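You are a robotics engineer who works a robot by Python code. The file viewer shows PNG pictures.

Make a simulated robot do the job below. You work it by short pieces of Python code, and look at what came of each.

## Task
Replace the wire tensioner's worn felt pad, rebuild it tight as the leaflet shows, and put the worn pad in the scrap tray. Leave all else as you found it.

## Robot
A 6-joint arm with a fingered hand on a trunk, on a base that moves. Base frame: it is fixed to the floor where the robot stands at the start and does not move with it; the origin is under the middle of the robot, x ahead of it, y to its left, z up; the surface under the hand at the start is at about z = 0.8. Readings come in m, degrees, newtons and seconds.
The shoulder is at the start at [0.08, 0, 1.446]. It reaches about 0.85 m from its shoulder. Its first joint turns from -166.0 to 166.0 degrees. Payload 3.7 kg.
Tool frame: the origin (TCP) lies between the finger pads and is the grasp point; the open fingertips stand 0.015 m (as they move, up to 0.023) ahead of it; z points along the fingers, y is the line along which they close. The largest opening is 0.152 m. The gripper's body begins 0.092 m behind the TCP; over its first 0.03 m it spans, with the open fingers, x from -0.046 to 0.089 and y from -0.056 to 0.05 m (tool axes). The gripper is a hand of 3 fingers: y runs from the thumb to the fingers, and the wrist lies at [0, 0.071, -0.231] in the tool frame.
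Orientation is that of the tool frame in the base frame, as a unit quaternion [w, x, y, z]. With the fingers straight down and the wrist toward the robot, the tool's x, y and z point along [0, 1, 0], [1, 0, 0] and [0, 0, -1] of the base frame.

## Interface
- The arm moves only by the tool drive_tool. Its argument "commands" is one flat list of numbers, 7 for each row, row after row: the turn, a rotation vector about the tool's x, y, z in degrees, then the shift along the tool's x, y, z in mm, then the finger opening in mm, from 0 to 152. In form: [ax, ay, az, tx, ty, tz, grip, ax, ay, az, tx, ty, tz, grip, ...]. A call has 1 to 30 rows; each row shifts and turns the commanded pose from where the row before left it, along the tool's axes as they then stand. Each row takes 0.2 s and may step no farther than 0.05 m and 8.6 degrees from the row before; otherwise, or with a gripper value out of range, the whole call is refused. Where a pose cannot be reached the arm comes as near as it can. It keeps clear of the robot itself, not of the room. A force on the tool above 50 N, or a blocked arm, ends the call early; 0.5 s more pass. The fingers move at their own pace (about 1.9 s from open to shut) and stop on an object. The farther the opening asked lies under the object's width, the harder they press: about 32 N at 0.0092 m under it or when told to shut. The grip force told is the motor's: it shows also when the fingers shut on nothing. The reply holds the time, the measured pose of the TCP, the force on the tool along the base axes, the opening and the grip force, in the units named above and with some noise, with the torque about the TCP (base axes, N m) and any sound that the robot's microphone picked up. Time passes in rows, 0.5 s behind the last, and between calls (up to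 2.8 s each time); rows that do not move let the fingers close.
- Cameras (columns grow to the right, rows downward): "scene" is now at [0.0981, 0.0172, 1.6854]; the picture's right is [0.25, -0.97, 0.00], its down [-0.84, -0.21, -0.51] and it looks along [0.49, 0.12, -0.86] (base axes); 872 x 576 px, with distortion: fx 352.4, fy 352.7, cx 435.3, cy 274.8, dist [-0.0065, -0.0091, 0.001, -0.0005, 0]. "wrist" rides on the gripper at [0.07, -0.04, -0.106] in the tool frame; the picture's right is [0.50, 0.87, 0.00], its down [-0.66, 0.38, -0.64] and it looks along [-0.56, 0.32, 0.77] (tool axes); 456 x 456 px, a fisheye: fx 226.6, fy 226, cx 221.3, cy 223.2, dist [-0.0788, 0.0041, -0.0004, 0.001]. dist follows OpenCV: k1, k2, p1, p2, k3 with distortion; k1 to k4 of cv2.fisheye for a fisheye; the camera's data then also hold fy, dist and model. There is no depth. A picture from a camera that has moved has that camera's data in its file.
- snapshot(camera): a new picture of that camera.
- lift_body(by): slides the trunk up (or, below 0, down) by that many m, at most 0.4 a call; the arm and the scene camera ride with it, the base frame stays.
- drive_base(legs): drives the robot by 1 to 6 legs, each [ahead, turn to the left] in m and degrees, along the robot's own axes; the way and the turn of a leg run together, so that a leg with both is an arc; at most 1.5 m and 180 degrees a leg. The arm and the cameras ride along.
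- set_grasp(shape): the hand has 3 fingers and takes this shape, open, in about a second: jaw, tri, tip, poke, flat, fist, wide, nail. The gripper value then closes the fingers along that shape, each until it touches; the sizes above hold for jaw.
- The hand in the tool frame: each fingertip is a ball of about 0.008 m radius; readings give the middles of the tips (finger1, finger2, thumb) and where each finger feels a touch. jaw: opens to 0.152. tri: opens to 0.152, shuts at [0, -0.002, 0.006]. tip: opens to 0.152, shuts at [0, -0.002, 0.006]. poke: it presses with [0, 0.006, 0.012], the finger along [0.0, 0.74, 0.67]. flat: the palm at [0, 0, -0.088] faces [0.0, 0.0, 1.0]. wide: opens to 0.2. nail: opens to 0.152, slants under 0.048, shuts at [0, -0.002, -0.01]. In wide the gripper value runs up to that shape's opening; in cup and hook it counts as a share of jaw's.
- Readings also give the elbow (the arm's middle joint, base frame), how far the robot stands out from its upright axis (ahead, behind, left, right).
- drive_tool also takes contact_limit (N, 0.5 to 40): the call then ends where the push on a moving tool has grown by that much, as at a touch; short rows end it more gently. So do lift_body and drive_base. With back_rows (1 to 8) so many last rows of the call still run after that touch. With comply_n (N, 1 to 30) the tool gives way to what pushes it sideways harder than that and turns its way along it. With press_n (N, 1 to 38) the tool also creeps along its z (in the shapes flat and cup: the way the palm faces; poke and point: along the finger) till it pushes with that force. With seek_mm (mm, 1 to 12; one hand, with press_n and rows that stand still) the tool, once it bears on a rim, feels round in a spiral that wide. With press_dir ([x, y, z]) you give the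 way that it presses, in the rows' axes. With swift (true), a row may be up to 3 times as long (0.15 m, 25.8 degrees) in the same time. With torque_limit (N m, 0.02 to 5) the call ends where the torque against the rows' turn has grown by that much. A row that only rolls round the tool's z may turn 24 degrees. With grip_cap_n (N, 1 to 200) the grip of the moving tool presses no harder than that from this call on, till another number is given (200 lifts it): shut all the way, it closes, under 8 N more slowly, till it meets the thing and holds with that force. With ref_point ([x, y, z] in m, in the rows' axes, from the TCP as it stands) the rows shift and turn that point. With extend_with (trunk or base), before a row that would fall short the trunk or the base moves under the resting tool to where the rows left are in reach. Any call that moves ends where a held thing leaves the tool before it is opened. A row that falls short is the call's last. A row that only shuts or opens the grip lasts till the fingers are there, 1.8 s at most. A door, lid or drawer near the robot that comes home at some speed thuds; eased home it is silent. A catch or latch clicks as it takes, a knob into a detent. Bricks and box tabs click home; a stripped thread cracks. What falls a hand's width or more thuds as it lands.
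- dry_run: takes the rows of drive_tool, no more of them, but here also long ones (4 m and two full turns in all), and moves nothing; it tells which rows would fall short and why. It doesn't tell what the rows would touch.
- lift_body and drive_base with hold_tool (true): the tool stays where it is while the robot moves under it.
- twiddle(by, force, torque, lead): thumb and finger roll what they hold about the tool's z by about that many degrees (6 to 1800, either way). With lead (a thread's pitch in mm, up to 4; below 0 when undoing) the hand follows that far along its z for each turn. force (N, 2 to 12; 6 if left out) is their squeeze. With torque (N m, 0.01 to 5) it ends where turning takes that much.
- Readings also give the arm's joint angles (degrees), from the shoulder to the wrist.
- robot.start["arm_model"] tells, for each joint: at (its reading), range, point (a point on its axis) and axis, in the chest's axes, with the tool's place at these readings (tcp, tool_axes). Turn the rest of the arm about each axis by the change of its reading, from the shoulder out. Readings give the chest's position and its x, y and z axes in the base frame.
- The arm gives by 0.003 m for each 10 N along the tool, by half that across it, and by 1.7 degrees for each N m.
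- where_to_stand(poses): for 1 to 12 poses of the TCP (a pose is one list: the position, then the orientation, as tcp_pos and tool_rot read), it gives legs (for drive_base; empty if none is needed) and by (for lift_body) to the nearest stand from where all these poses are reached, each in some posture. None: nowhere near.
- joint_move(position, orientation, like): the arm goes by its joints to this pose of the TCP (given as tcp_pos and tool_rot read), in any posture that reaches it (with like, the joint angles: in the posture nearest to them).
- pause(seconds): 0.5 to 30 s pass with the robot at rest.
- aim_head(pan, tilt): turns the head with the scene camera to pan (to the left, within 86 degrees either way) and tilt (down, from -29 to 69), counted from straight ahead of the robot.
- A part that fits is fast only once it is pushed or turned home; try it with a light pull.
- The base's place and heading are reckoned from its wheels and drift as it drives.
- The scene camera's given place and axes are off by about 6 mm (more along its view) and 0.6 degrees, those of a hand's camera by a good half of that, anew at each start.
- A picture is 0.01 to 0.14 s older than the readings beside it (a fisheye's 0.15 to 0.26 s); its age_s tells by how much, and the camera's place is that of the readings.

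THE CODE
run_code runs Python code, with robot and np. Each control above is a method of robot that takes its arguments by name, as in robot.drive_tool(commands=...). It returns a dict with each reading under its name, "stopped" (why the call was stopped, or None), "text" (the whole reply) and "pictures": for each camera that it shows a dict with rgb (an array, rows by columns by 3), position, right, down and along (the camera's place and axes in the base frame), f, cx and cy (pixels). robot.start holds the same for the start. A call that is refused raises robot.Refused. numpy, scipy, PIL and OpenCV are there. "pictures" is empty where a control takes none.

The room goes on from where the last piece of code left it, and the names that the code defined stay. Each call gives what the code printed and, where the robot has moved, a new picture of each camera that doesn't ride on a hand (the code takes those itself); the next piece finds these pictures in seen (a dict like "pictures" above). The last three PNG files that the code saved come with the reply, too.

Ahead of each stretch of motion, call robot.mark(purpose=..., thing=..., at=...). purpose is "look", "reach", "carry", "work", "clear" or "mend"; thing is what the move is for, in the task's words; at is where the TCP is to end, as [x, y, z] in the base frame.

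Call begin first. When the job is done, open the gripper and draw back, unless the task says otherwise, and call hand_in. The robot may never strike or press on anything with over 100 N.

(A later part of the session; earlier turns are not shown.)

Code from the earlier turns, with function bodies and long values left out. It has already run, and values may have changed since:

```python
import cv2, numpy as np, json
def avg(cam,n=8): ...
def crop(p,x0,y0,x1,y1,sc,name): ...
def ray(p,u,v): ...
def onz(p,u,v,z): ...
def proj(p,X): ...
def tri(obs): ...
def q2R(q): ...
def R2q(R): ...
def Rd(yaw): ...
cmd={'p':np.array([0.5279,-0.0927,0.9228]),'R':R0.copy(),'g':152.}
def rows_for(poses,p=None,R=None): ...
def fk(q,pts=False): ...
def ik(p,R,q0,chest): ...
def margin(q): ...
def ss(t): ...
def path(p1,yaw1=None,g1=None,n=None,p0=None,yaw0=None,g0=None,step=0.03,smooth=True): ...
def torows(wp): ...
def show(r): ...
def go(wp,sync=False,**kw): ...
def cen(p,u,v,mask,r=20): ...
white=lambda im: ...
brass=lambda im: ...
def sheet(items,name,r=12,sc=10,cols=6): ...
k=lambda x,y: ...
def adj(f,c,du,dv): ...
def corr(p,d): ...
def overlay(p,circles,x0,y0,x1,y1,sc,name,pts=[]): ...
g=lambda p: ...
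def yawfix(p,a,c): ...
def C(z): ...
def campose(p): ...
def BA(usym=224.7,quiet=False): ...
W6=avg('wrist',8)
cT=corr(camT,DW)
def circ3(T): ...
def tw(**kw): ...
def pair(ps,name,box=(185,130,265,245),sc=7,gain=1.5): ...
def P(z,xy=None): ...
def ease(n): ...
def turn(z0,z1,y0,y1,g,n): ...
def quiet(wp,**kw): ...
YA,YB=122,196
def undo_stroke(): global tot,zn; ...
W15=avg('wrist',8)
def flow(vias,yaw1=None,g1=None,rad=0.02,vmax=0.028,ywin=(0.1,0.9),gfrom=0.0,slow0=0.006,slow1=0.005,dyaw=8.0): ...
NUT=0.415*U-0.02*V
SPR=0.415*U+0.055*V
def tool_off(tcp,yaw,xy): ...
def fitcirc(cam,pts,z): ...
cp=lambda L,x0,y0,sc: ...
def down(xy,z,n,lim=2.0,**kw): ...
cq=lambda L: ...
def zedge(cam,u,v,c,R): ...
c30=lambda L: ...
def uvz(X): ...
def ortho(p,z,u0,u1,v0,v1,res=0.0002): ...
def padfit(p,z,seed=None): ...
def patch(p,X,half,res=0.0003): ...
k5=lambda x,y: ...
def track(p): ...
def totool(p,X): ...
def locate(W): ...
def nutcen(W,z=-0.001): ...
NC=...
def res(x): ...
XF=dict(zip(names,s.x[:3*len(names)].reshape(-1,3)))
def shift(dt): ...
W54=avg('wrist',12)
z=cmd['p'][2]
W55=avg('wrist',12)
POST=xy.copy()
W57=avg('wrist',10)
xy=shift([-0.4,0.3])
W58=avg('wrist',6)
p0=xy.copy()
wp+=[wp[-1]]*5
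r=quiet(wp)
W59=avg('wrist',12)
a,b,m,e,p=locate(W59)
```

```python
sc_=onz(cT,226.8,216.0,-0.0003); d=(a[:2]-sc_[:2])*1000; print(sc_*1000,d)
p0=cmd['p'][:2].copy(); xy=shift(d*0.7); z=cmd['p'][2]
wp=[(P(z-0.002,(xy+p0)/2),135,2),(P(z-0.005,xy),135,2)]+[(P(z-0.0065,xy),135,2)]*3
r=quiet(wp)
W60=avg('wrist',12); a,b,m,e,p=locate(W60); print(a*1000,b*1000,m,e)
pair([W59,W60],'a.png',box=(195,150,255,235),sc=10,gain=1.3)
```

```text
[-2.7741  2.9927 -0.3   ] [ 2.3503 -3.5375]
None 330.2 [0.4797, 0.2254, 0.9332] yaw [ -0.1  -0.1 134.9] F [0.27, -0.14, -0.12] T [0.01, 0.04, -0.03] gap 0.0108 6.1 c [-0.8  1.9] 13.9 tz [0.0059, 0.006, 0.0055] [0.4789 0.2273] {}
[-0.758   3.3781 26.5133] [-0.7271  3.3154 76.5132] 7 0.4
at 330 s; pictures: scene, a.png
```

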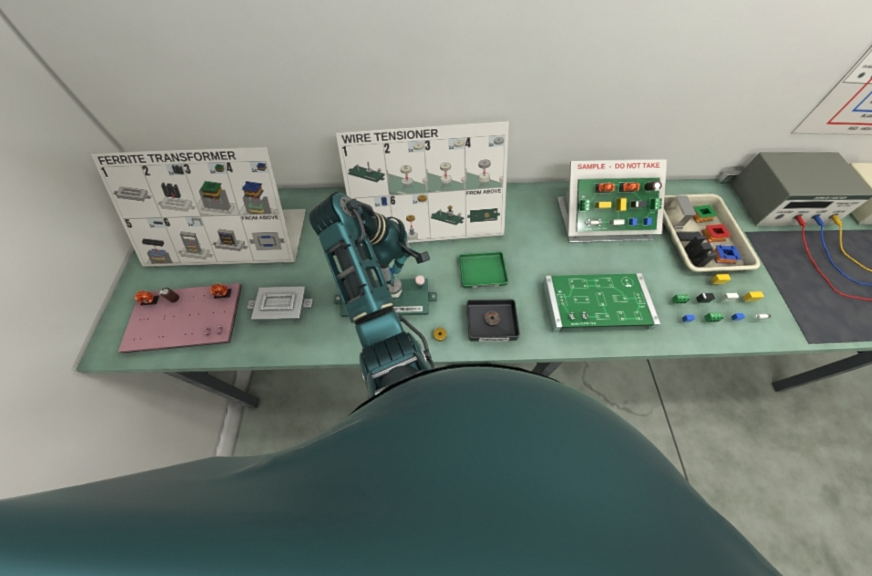

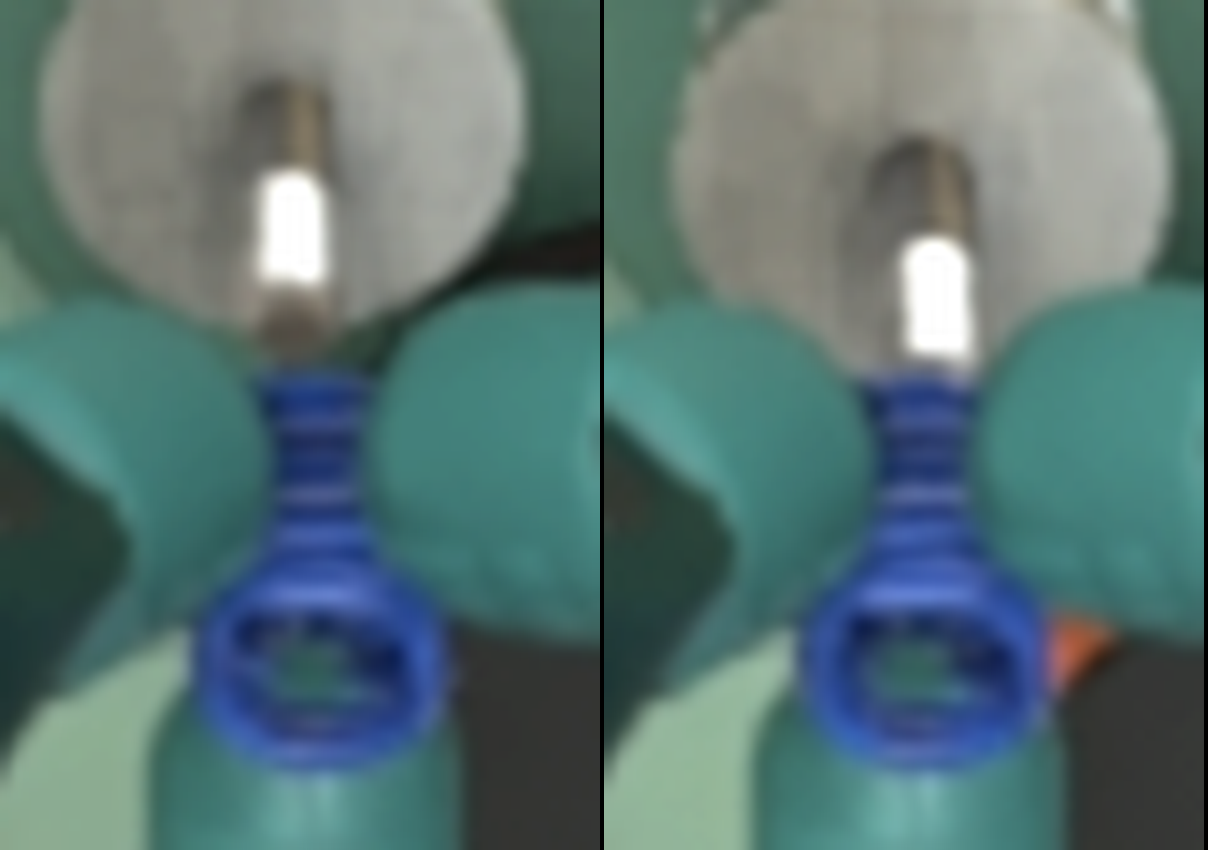

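```python
xy=shift([1.1,0.3]); z=cmd['p'][2]
wp=[(P(z-0.001,xy),135,2),(P(z-0.003,xy),135,2)]+path(P(0.886,xy),p0=P(z-0.003,xy),n=14,smooth=False)
r=quiet(wp,contact_limit=2.5); print(r.get('touch'))
if r['stopped']: cmd['p']=P(r['tcp_pos'][2]-0.0005,xy)
W61=avg('wrist',12); a,b,m,e,p=locate(W61); print(a*1000,b*1000,m,e,xy)
pair([W60,W61],'a.png',box=(195,150,255,240),sc=10,gain=1.3)
```

```text
stopped in row 16: the force on the tool changed by as much as was asked; the commanded pose now lies on the row's line, as far along as the tool got 334.0 [0.4783, 0.2257, 0.89] yaw [ -0.1  -0.1 134.9] F [0.3, 0.1, 0.7] T [0.01, -0.03, -0.02] gap 0.0109 6.5 c [-0.8  1.9] 13.9 tz [0.0059, 0.006, 0.0055] [0.4775 0.2276] {}
[[0.0047, 0.0056, 0.0061], [-0.008, 0.0044, 0.0061], [-0.0007, -0.0063, 0.0056]]
[ -2.4661   2.156  -14.399 ] [-2.5636  2.1254 35.6009] 7 0.93 [0.4786 0.2245]
at 334 s; pictures: scene, a.png
```

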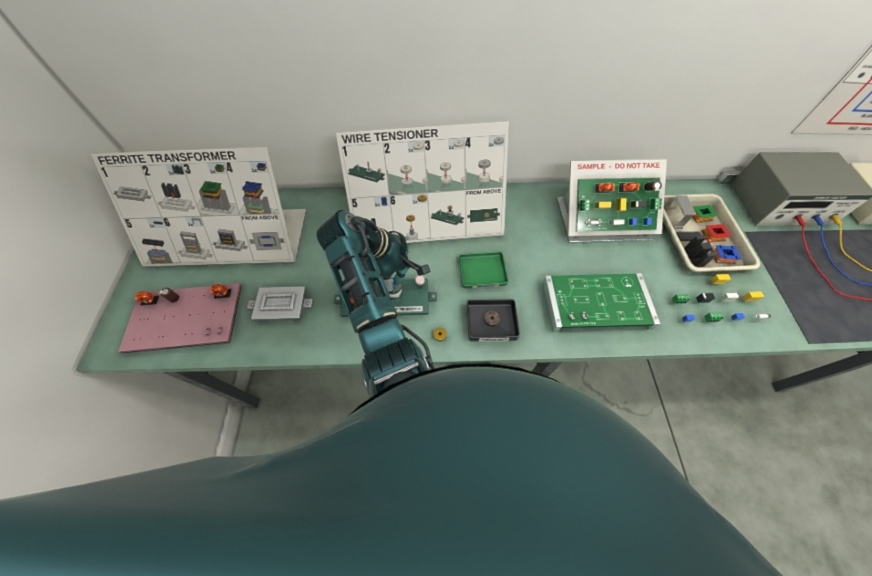

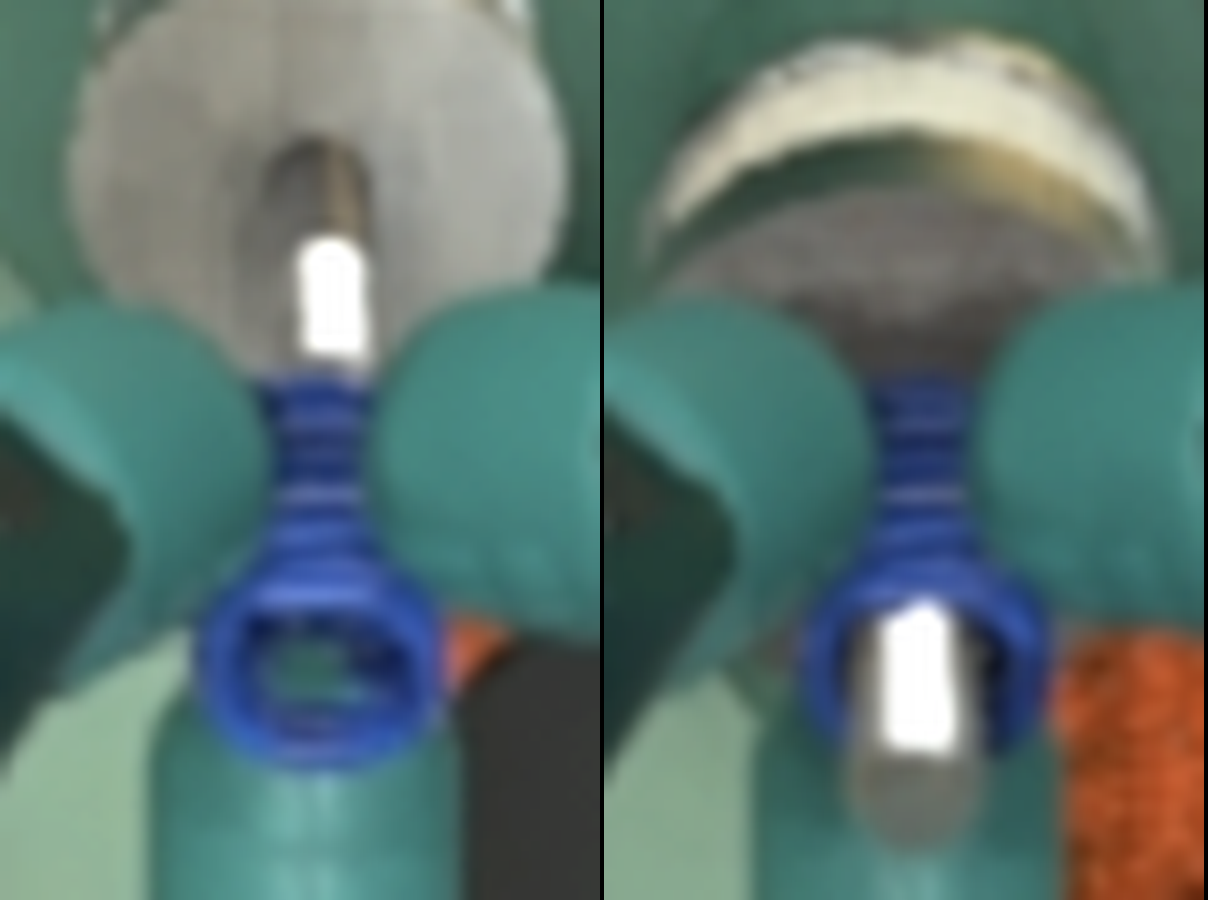

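```python
robot.mark(purpose='clear',thing="wire tensioner's spring",at=[*xy,0.94])
r=quiet([(cmd['p'].copy(),135,36)]); W62=avg('wrist',6)
robot.mark(purpose='reach',thing="wire tensioner's nut",at=[*NUT,0.815])
NUT2=np.array([0.4056,0.0922])
p0=cmd['p'][:2].copy()
wp=flow([P(0.943,p0),P(0.935,p0+0.4*(NUT2-p0)),P(0.88,NUT2),P(0.840,NUT2)],g1=52,gfrom=0.25,rad=[0.012,0.03,0.025],vmax=0.028); wp+=[wp[-1]]*3
print(robot.dry_run(commands=torows(wp))['text'])
r=quiet(wp)
W63=avg('wrist',10); print(campose(W63))
overlay(cT|{'rgb':W63['rgb']},[((0,0,0.0255),0.015,'cyan'),((0,0,0.0255),0.004,'cyan')],185,145,265,225,10,'a.png')
crop(W62,185,150,265,240,9,'b.png')
```

```text
None 335.4 [0.4783, 0.2257, 0.8896] yaw [ -0.1  -0.1 134.9] F [-0.09, -0.38, 0.36] T [0.0, 0.01, -0.02] gap 0.036 0.1 c [0.2 0.5] 26.0 tz [0.0061, 0.006, 0.0063] [0.4777 0.2259] {}
every row is in reach
fingertips at the last pose, as now bent (base frame): [[0.38, 0.085, 0.836], [0.413, 0.118, 0.836], [0.424, 0.074, 0.836]]
None 338.8 [0.4044, 0.0925, 0.8411] yaw [ -0.1  -0.1 134.9] F [0.41, -0.25, 0.22] T [0.0, -0.04, 0.02] gap 0.0524 0.1 c [-0.6  0.4] 34.4 tz [0.0068, 0.006, 0.0051] [0.4045 0.0932] {}
(array([0.4047, 0.0933, 0.8404]), array([ -0.0333,   0.0048, 134.9803]))
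at 339 s; pictures: scene, a.png, b.png
```

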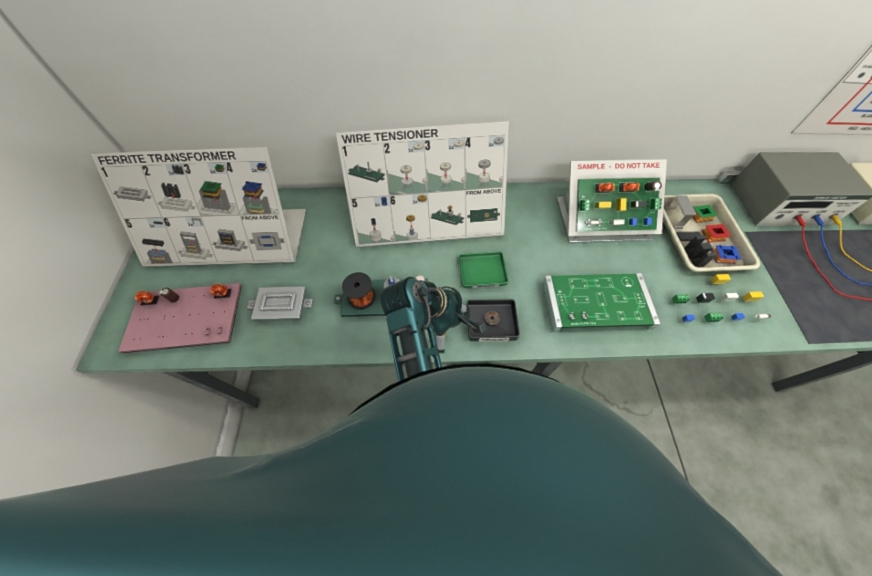

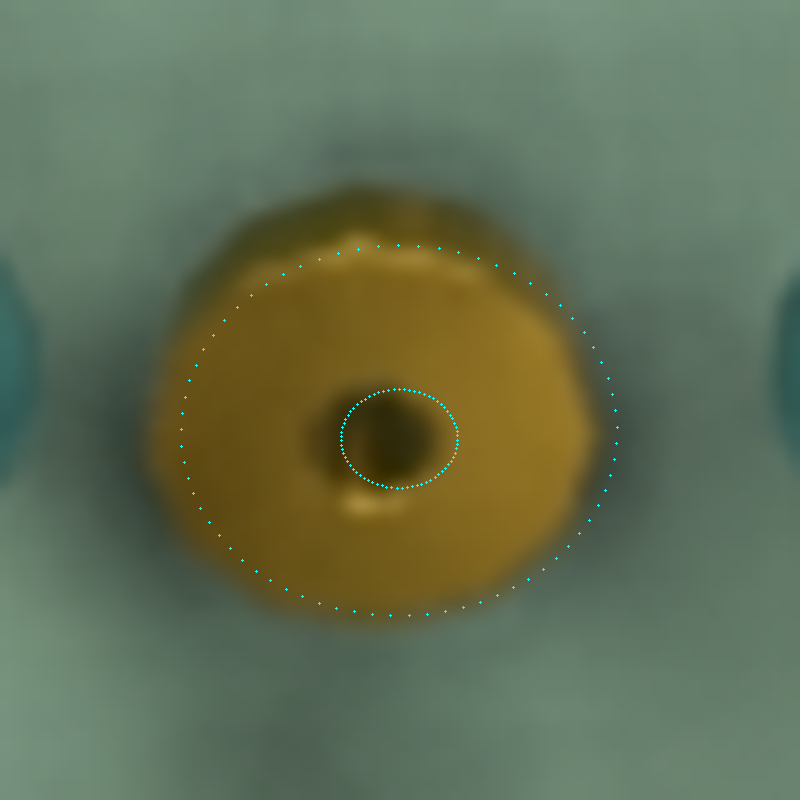

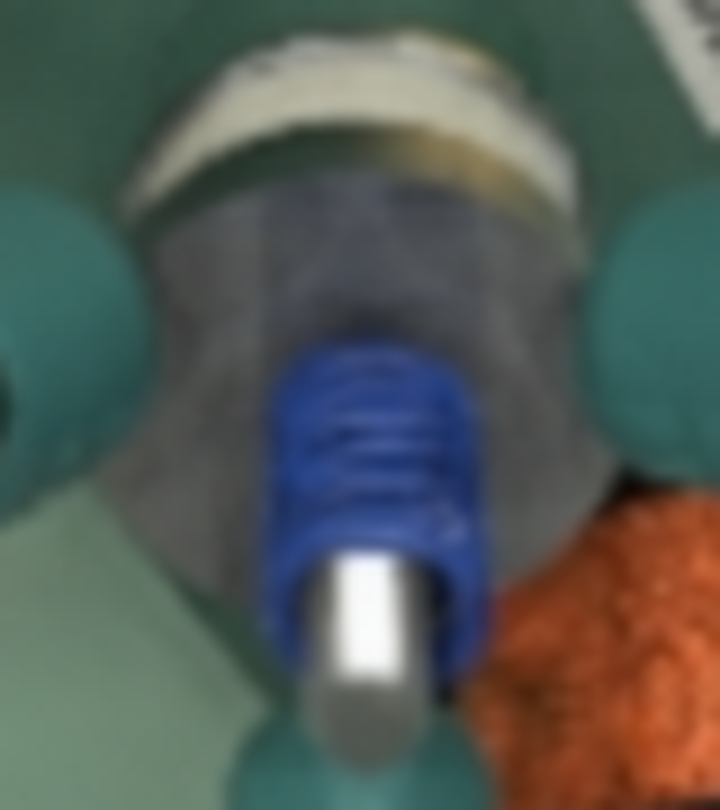

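```python
xy=shift([-0.8,-1.2])
wp=path(P(0.820,xy),n=4,smooth=False)+path(P(0.810,xy),p0=P(0.820,xy),n=6,smooth=False)
r=quiet(wp,contact_limit=2.0); print(r.get('touch'))
assert r['stopped'] and r['tcp_pos'][2]<0.818
cmd['p']=P(r['tcp_pos'][2]-0.0003,xy); z=cmd['p'][2]
r=quiet([(P(z+0.0003,xy),135,20)]*2,grip_cap_n=9); print(r.get('touch'),r['fingertips'])
W64=avg('wrist',8)
assert 0.022<r['finger_gap']<0.034
robot.mark(purpose='carry',thing="wire tensioner's nut",at=[0.4783,0.2283,0.915])
POST=np.array([0.4785,0.2275])
p0=xy.copy()
wp=flow([P(0.88,p0),P(0.95,p0+0.6*(POST-p0)),P(0.95),P(0.930)],yaw1=194,rad=[0.03,0.03,0.012],vmax=0.026,slow0=0.005,slow1=0.003,ywin=(0.1,0.85)); wp+=[wp[-1]]*5
print(len(wp),robot.dry_run(commands=torows(wp))['text'])
r=quiet(wp); print(r.get('touch'))
W65=avg('wrist',12); a,b,m,e,p=locate(W65); print(a*1000,b*1000,m,e)
pair([W64,W65],'a.png',box=(190,150,260,240),sc=9,gain=1.4)
```

```text
stopped in row 10: the force on the tool changed by as much as was asked; the commanded pose now lies on the row's line, as far along as the tool got 341.3 [0.4056, 0.0928, 0.8167] yaw [ -0.   -0.1 134.9] F [1.1, -0.4, 0.8] T [-0.01, 0.04, -0.01] gap 0.053 0.1 c [-0.6  0.4] 34.4 tz [0.0068, 0.006, 0.0051] [0.4057 0.0935] {}
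[[0.0306, 0.016, 0.0162], None, None]
None 342.4 [0.4057, 0.0922, 0.8152] yaw [ -0.1  -0.1 134.9] F [0.9, -0.5, 0.0] T [-0.02, -0.01, -0.04] gap 0.0307 9.2 c [0.7 0.4] 21.4 tz [0.0047, 0.0055, 0.0055] [0.4049 0.092 ] {}
[[0.0137, 0.0071, 0.0057], [-0.0134, 0.0071, 0.0043], [0.0006, -0.0152, 0.0052]] [[0.0195, 0.0107, 0.0047], [-0.0181, 0.0106, 0.0055], [0.0002, -0.021, 0.0055]]
24 every row is in reach
fingertips at the last pose, as now bent (base frame): [[0.472, 0.207, 0.925], [0.463, 0.242, 0.925], [0.499, 0.233, 0.925]]
None 347.3 [0.4794, 0.2274, 0.929] yaw [   0.     0.3 -166.2] F [0.18, 0.06, -0.73] T [-0.02, 0.02, 0.0] gap 0.0306 8.9 c [0.7 0.4] 21.4 tz [0.0047, 0.0055, 0.0055] [0.4792 0.2266] {}
[[0.0142, 0.0073, 0.0045], [-0.0144, 0.0071, 0.0054], [-0.0002, -0.0154, 0.0052]]
[-1.2216  1.53   23.1005] [-1.3849  1.9057 73.0989] 5 0.25
at 347 s; pictures: scene, a.png
```

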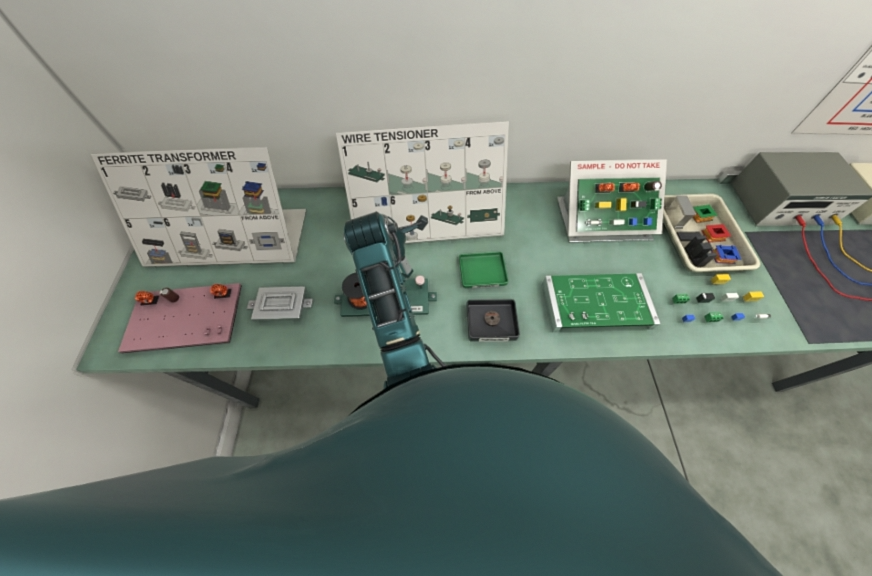

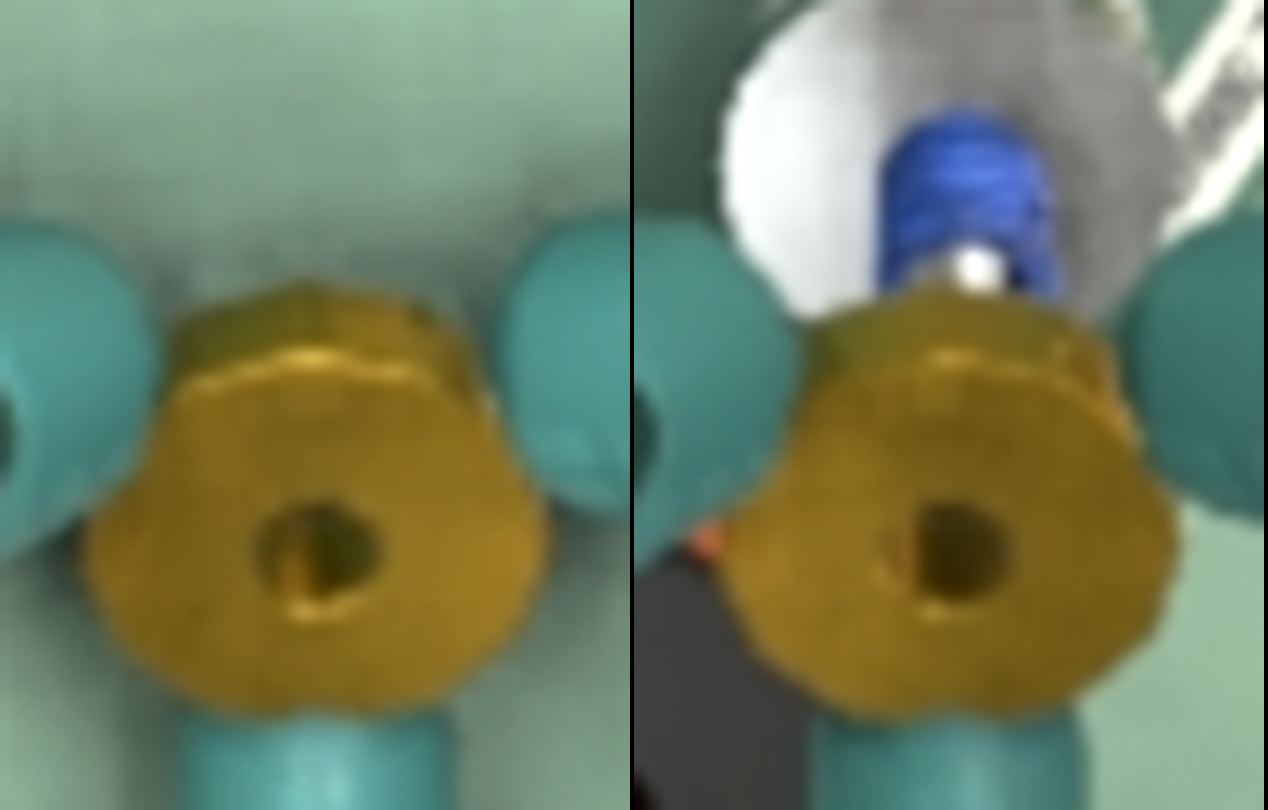

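```python
nc=onz(cT,224.6,210.9,0.0003); d=(a[:2]-nc[:2])*1000; print(nc*1000,d)
xy=shift(d*0.65); z=cmd['p'][2]
wp=[(P(z-0.002,xy),194,20),(P(z-0.004,xy),194,20)]+path(P(0.908,xy),p0=P(z-0.004,xy),n=11,smooth=False)
r=quiet(wp,contact_limit=3.0); print(r.get('touch'))
if r['stopped']: cmd['p']=P(r['tcp_pos'][2]+0.0002,xy)
W66=avg('wrist',12); a,b,m,e,p=locate(W66); print(a*1000,b*1000,m,e,xy)
pair([W15,W66],'a.png',box=(190,135,260,240),sc=9,gain=1.4)
```

```text
[-0.4888  0.1212  0.3   ] [-0.7328  1.4087]
stopped in row 11: the force on the tool changed by as much as was asked; the commanded pose now lies on the row's line, as far along as the tool got 350.0 [0.479, 0.2271, 0.9143] yaw [   0.     0.3 -166.2] F [1.5, -0.2, -1.1] T [0.03, 0.0, 0.0] gap 0.0302 9.1 c [0.7 0.4] 21.4 tz [0.0047, 0.0056, 0.0055] [0.4788 0.2263] {}
[[0.014, 0.0074, 0.005], [-0.0145, 0.0056, 0.0054], [-0.0002, -0.0157, 0.0049]]
[-1.0122  0.2816  8.6113] [-1.1863  0.5239 58.6104] 5 0.24 [0.4775 0.2277]
at 350 s; pictures: scene, a.png
```

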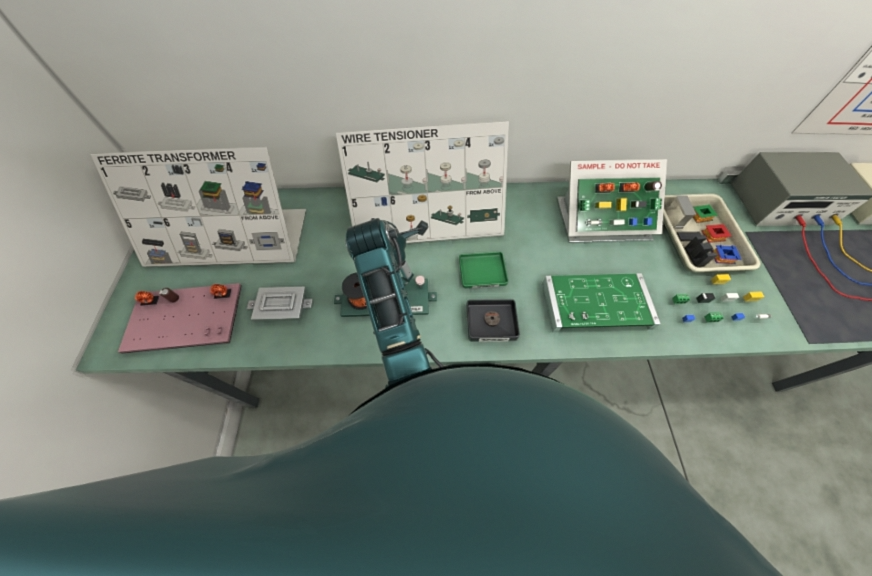

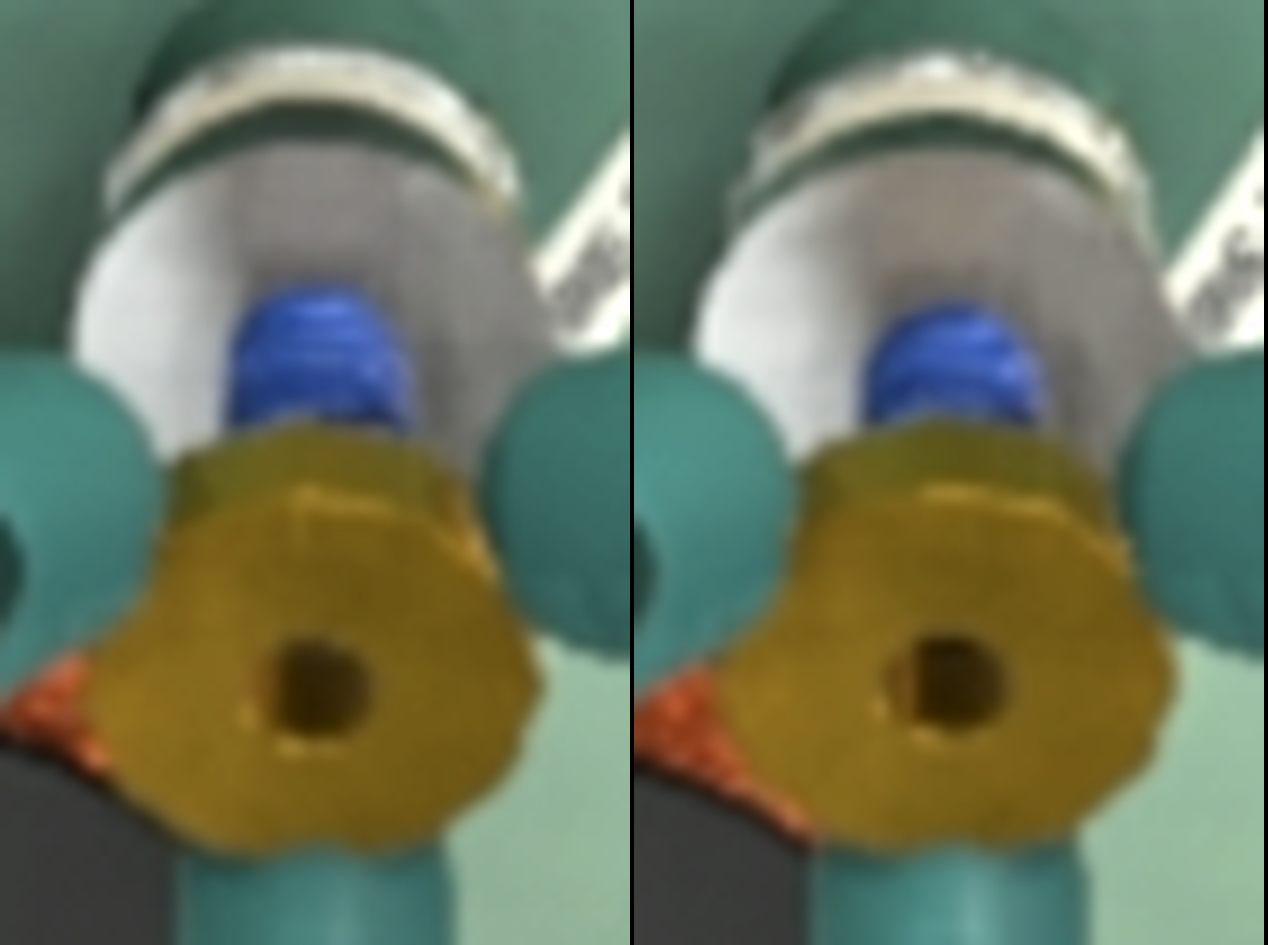

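```python
POST=np.array([0.4783,0.2277])
robot.mark(purpose='work',thing="wire tensioner's nut",at=[*POST,0.909])
zn=cmd['p'][2]-0.0013
wp=[(P(zn),194,20)]+turn(zn,zn-0.0004,194,YA,20,9)+[(P(zn-0.0004),YA,20)]*2
r=quiet(wp,torque_limit=0.2)
W67=avg('wrist',8); a,b,m,e,p=locate(W67); print(a*1000,m,e)
assert not r['stopped']
r=quiet([(P(zn+0.0035),YA,20)]*3)
W68=avg('wrist',8); a,b,m,e,p=locate(W68); print(a*1000,m,e)
pair([W67,W68],'a.png',box=(190,135,260,240),sc=9,gain=1.4)
```

```text
None 352.5 [0.4773, 0.228, 0.9127] yaw [ -0.2   0.3 121.6] F [1.43, -0.09, 2.74] T [0.01, -0.03, 0.05] gap 0.0306 9.7 c [-0.7  0. ] 21.0 tz [0.0054, 0.0049, 0.0055] [0.4779 0.2284] {}
[-1.1207  0.0878  8.2314] 7 0.68
None 353.5 [0.4796, 0.2281, 0.9148] yaw [  0.1   0.2 121.8] F [0.78, 0.2, -3.74] T [0.07, -0.01, 0.01] gap 0.0301 9.1 c [ 1.  -0.2] 20.8 tz [0.0054, 0.0054, 0.0055] [0.4788 0.2274] {}
[-0.7573  0.2958  9.2417] 7 0.66
at 353 s; pictures: scene, a.png
```

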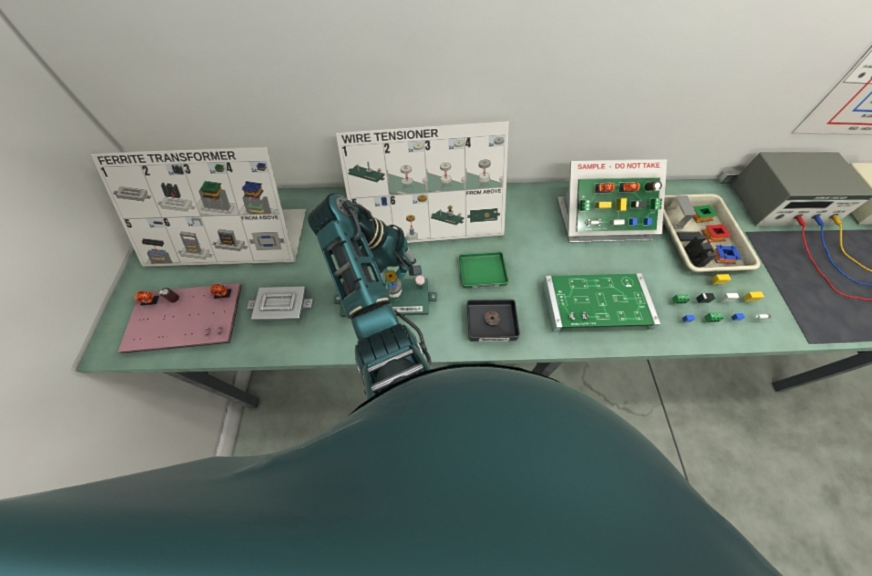

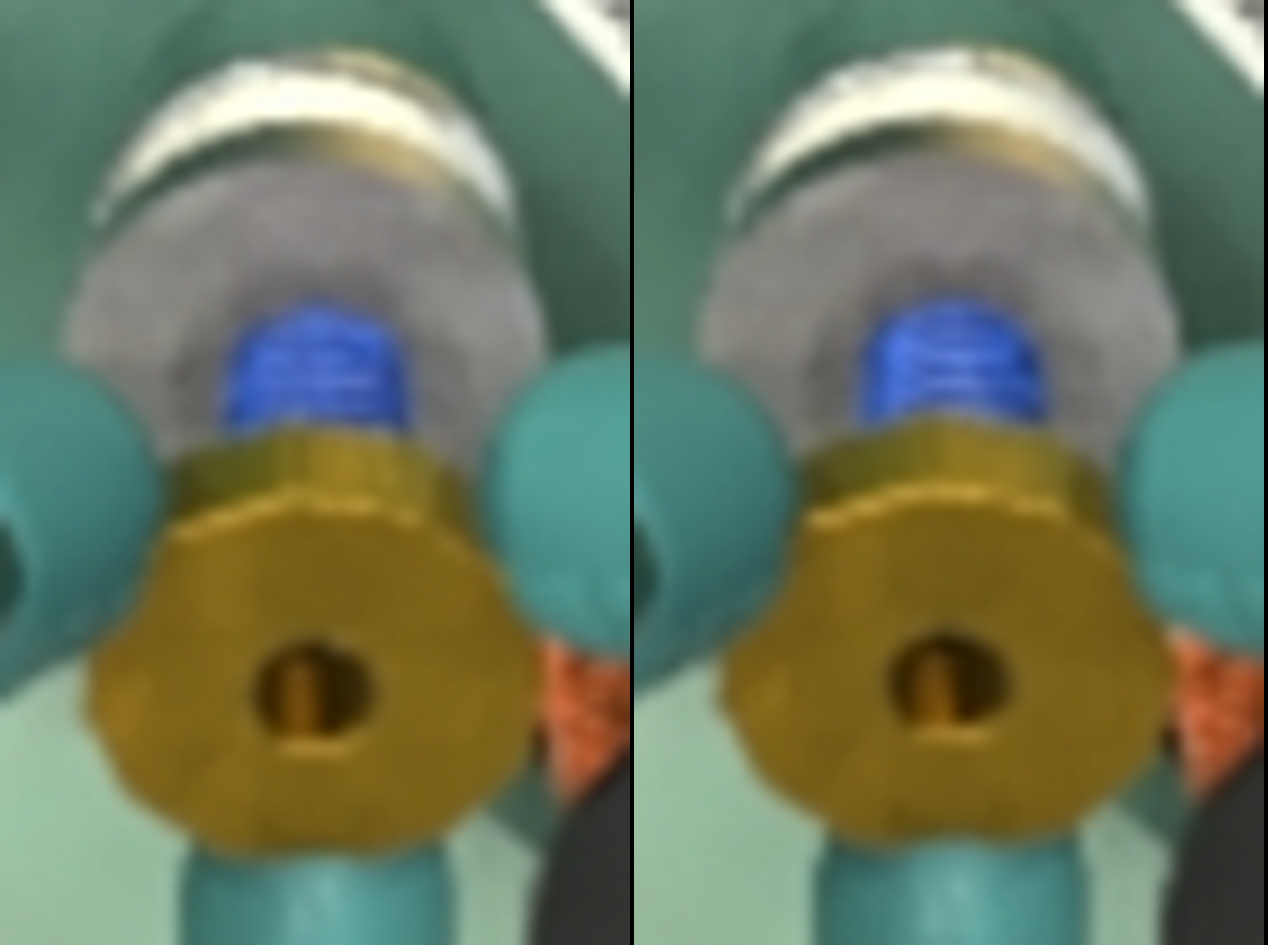

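```python
zn=0.9130; tot=72; POST=np.array([0.4786,0.2277])
def do_stroke(tl=0.15,**kw):
    global zn,tot
    z=cmd['p'][2]
    pre=[(P((z+zn)/2),cmd['yaw'],42)] if abs(z-zn)>0.001 else []
    wp=pre+[(P(zn),cmd['yaw'],42)]
    if not pre: wp=[(cmd['p'].copy(),cmd['yaw'],42)]
    wp+=turn(zn,zn,cmd['yaw'],YB,42,5)+[(P(zn),YB,42),(P(zn),YB,20)]+turn(zn,zn-0.0003,YB,YA,20,8)
    r=quiet(wp,torque_limit=tl,**kw); zn-=0.00026; tot+=74
    return r
for i in range(8):
    r=do_stroke()
    if r['stopped']: break
print(tot,zn)
def nutz(W,uv):
    a,b,m,e,p=locate(W); r_=ray(p,*uv); o=XF['post'][:2]-p['position'][:2]; t=(o@r_[:2])/(r_[:2]@r_[:2]); return (p['position']+t*r_)[2]
W69=avg('wrist',8); pair([W67,W69],'a.png',box=(190,135,260,240),sc=9,gain=1.4)
```

```text
None 358.3 [0.4791, 0.2283, 0.9126] yaw [ -0.4   0.1 121.9] F [2.0, 0.2, -0.2] T [-0.04, -0.03, 0.05] gap 0.0301 9.2 c [ 1.1 -0.1] 20.9 tz [0.0048, 0.0054, 0.0055] [0.4783 0.2276] {}
None 363.6 [0.479, 0.228, 0.9118] yaw [ -0.2   0.4 121.7] F [2.8, -0.3, 0.6] T [-0.01, -0.04, 0.04] gap 0.026 8.9 c [1.3 0.8] 21.2 tz [0.0061, 0.0063, 0.0057] [0.4775 0.228 ] {}
None 368.6 [0.4776, 0.228, 0.9131] yaw [  0.    0.1 121.8] F [0.4, 1.0, 0.1] T [-0.03, -0.01, 0.03] gap 0.0308 5.8 c [-0.4  0.4] 21.4 tz [0.0052, 0.006, 0.0044] [0.4777 0.2286] {}
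None 373.9 [0.4801, 0.2271, 0.9137] yaw [ -0.    0.3 121.8] F [0.4, -1.0, 1.3] T [-0.04, 0.0, 0.06] gap 0.0292 7.3 c [ 0.9 -0.4] 21.2 tz [0.0054, 0.005, 0.0057] [0.4795 0.2263] {}
None 379.3 [0.4782, 0.2268, 0.9125] yaw [  0.    0.  121.7] F [-1.6, -2.9, 0.8] T [-0.03, 0.02, 0.02] gap 0.027 9.0 c [0.6 1.1] 20.9 tz [0.0054, 0.0059, 0.0059] [0.4772 0.2274] {}
None 384.6 [0.4799, 0.227, 0.9132] yaw [  0.    0.1 121.8] F [-0.3, 0.6, -0.5] T [-0.02, -0.03, 0.04] gap 0.0269 8.7 c [-0.5 -0.2] 21.0 tz [0.0065, 0.0057, 0.0061] [0.4805 0.2271] {}
None 390.2 [0.4799, 0.2265, 0.913] yaw [  0.1   0.2 121.8] F [2.0, -1.1, -0.9] T [0.0, -0.05, 0.03] gap 0.0271 6.7 c [0.8 0.3] 21.5 tz [0.0062, 0.0059, 0.0061] [0.479  0.2263] {}
None 395.4 [0.4785, 0.2272, 0.9131] yaw [ -0.6   0.2 121.7] F [0.9, 1.8, -0.5] T [0.0, -0.02, 0.03] gap 0.027 6.1 c [0.9 0.3] 21.5 tz [0.0062, 0.0058, 0.0061] [0.4776 0.227 ] {}
664 0.9109199999999997
at 395 s; pictures: scene, a.png
```

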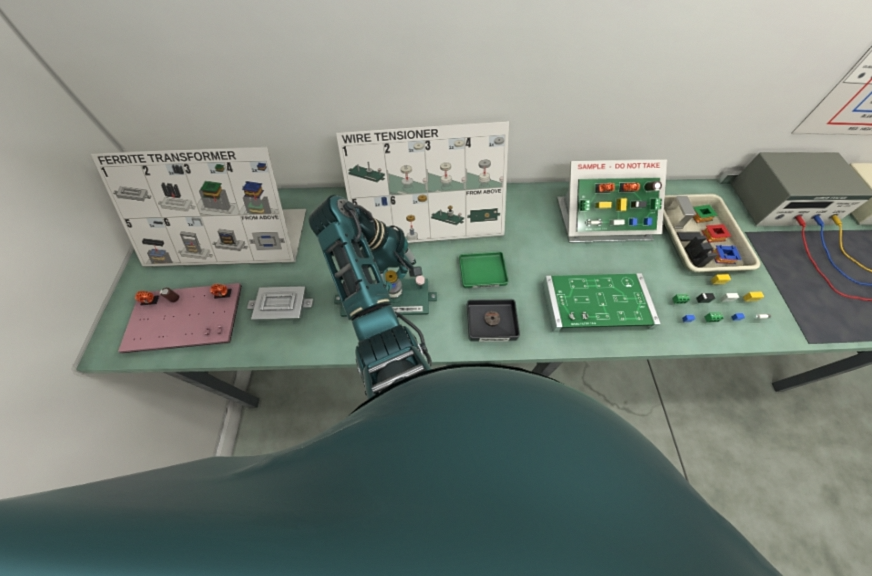

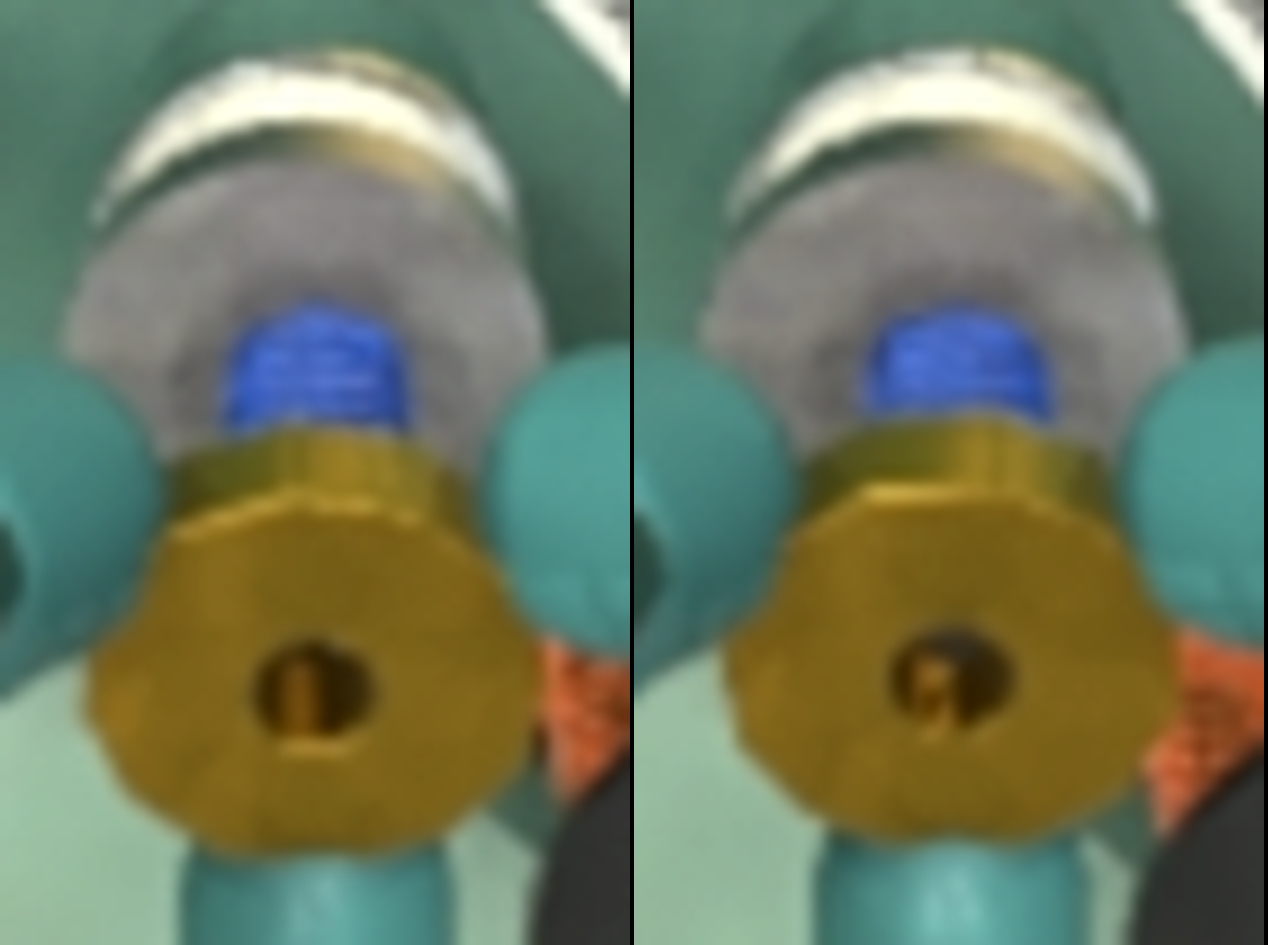

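```python
print(nutz(W67,(224.5,211.5)),nutz(W69,(224.9,210.1)),nutz(W6,NC['W6']))
zn-=0.0008
for i in range(9):
    r=do_stroke()
    if r['stopped'] or abs(r['ft_torque'][2])>0.11: break
print(tot,zn)
W70=avg('wrist',8); pair([W69,W70],'a.png',box=(190,135,260,240),sc=9,gain=1.4)
```

```text
0.9130783144597796 0.9127075163002688 0.9081974256638238
None 400.8 [0.4792, 0.228, 0.9118] yaw [ -0.2   0.3 121.7] F [1.0, -2.7, -0.5] T [0.02, -0.01, 0.03] gap 0.0271 9.0 c [1.1 0.6] 21.1 tz [0.0062, 0.0065, 0.0047] [0.4779 0.2279] {}
None 406.1 [0.4792, 0.2277, 0.9118] yaw [ -0.2   0.2 121.9] F [-0.1, -3.2, 0.2] T [0.06, 0.01, 0.01] gap 0.0267 8.3 c [0.1 0.9] 20.9 tz [0.0056, 0.0061, 0.0066] [0.4787 0.2284] {}
None 411.4 [0.4786, 0.2271, 0.9131] yaw [  0.    0.1 121.7] F [0.8, -1.6, -0.5] T [-0.01, -0.03, 0.03] gap 0.0271 9.1 c [-0.4  0.4] 21.5 tz [0.0056, 0.0055, 0.0068] [0.4787 0.2277] {}
None 416.4 [0.4786, 0.2274, 0.9128] yaw [ -0.3   0.3 121.7] F [0.6, -0.3, -0.5] T [-0.07, -0.02, 0.05] gap 0.0321 6.2 c [-0.2 -0.8] 21.0 tz [0.0051, 0.0054, 0.0043] [0.4792 0.2269] {}
None 421.7 [0.4791, 0.2276, 0.9123] yaw [ -0.2   0.3 121.8] F [1.3, -0.1, -1.0] T [0.02, -0.02, 0.05] gap 0.0282 9.0 c [ 0.6 -0.1] 21.4 tz [0.0056, 0.0063, 0.0047] [0.4787 0.2272] {}
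None 427.4 [0.4796, 0.2281, 0.9127] yaw [  0.2  -0.1 121.7] F [-0.4, 0.3, 0.2] T [-0.03, 0.0, 0.03] gap 0.0317 8.8 c [ 0.2 -0.1] 21.4 tz [0.0049, 0.0052, 0.0047] [0.4795 0.2279] {}
None 432.7 [0.4777, 0.2273, 0.9124] yaw [  0.1   0.4 121.7] F [1.0, -2.6, -0.5] T [-0.02, -0.02, 0.05] gap 0.0264 9.1 c [0.1 0.4] 20.5 tz [0.0063, 0.0063, 0.0062] [0.4774 0.2276] {}
None 438.2 [0.4778, 0.2298, 0.9124] yaw [  0.    0.  121.8] F [-3.9, 0.3, 0.2] T [0.0, 0.03, 0.07] gap 0.0265 7.8 c [0.2 0.5] 20.6 tz [0.0062, 0.0063, 0.0062] [0.4774 0.2301] {}
None 443.5 [0.4812, 0.2265, 0.9129] yaw [ -0.3   0.3 121.7] F [2.2, -0.7, -0.3] T [-0.04, 0.01, 0.05] gap 0.0249 9.1 c [0.8 1.1] 20.8 tz [0.0062, 0.0063, 0.0066] [0.48   0.2271] {}
1330 0.9077799999999994
at 443 s; pictures: scene, a.png
```

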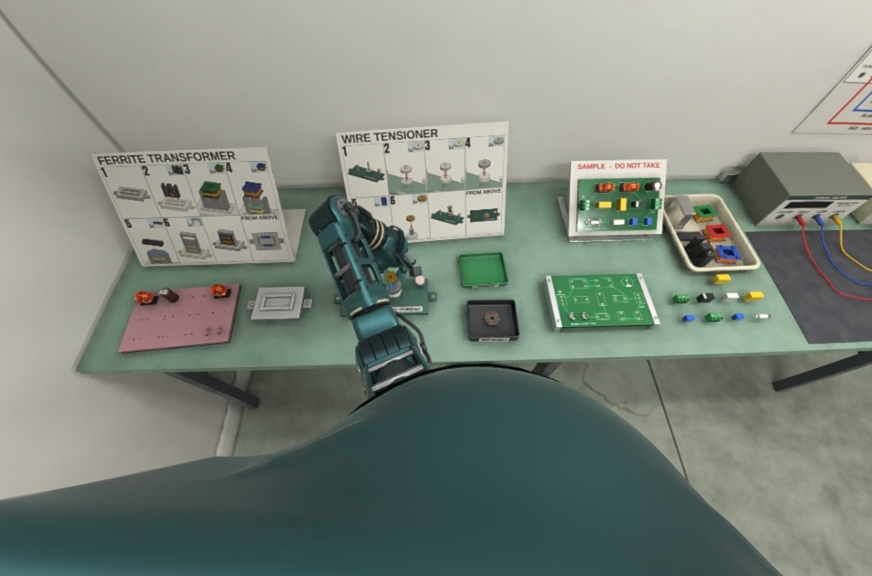

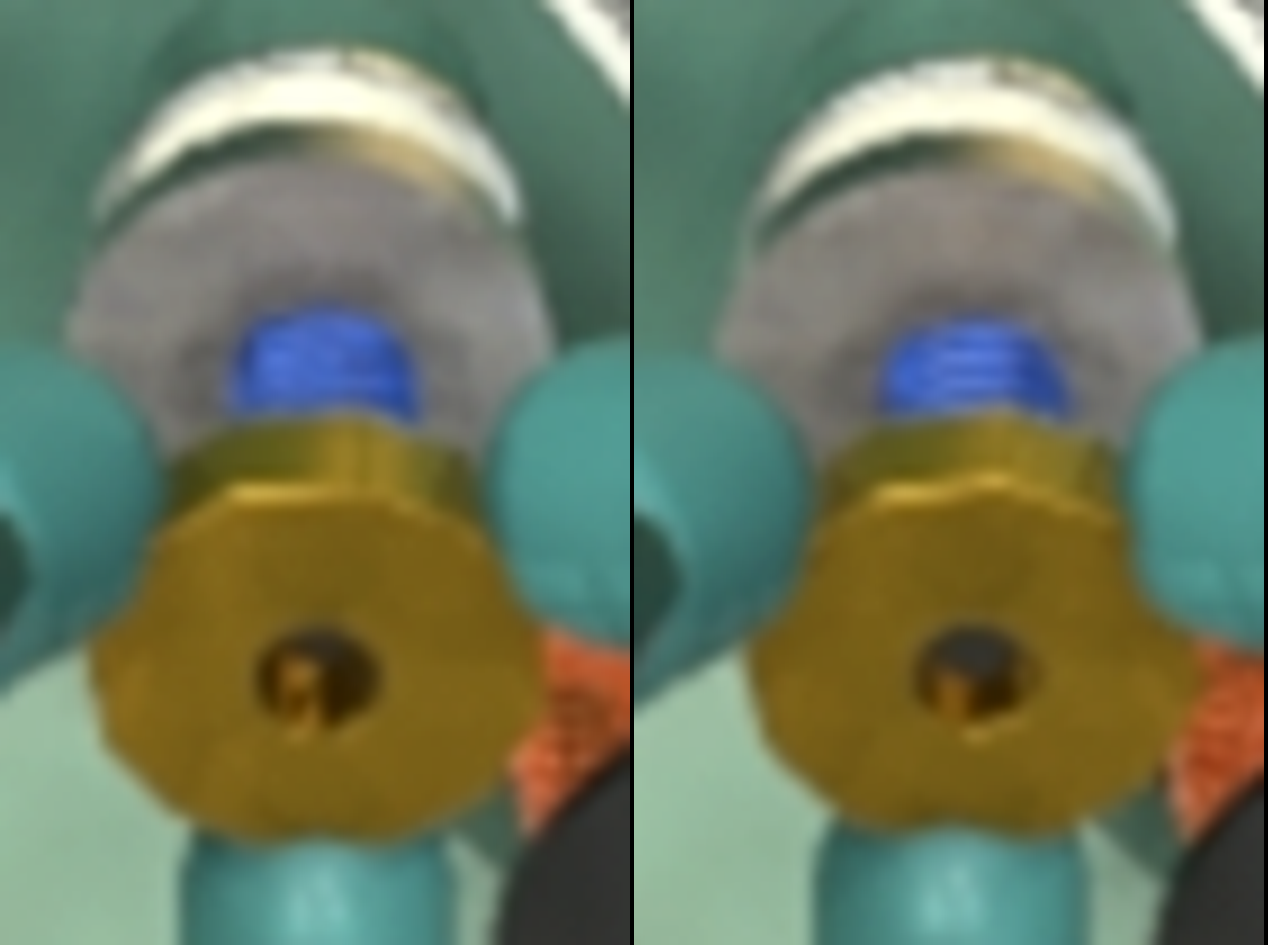

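```python
r=robot.pause(seconds=0.5); show(r); print(cmd['p'])
W71=avg('wrist',12); a,b,m,e,p=locate(W71); print(a*1000,campose(W71))
pair([W6,W71],'a.png',box=(205,190,245,230),sc=15,gain=1.8)
print(nutz(W71,(227.3,209.4)))
```

```text
stopped: None; clock: 444.0; tcp_pos: [0.4812, 0.2265, 0.913]; tool_rot: [0.003, -0.273, 0.962, -0.002]; wrist_force: [2.1, -1.4, -0.7]; ft_torque: [-0.02, -0.04, 0.02]; finger_gap: 0.0248; finger_force: 8.6; fingertips: [[0.0189, 0.0114, 0.0062], [-0.0183, 0.0096, 0.0063], [0.0006, -0.0197, 0.0066]]; joint angles: [-38.7, 29.7, 0.0, 75.4, -42.0, -105.7, -94.5]; chest position: [0.0013, 0.0004, 1.3868]
  extra {'mean force': [2.54, -1.69, 0.25], 'touch': [[0.0146, 0.0082, 0.0058], [-0.0119, 0.0086, 0.0055], [0.0018, -0.0149, 0.0059]]}
[0.4786 0.2277 0.9077]
[-0.0937  1.7867  5.7307] (array([0.4784, 0.2272, 0.9113]), array([ -0.1624,   0.476 , 121.6093]))
0.9085034583204727
at 444 s; pictures: scene, a.png
```

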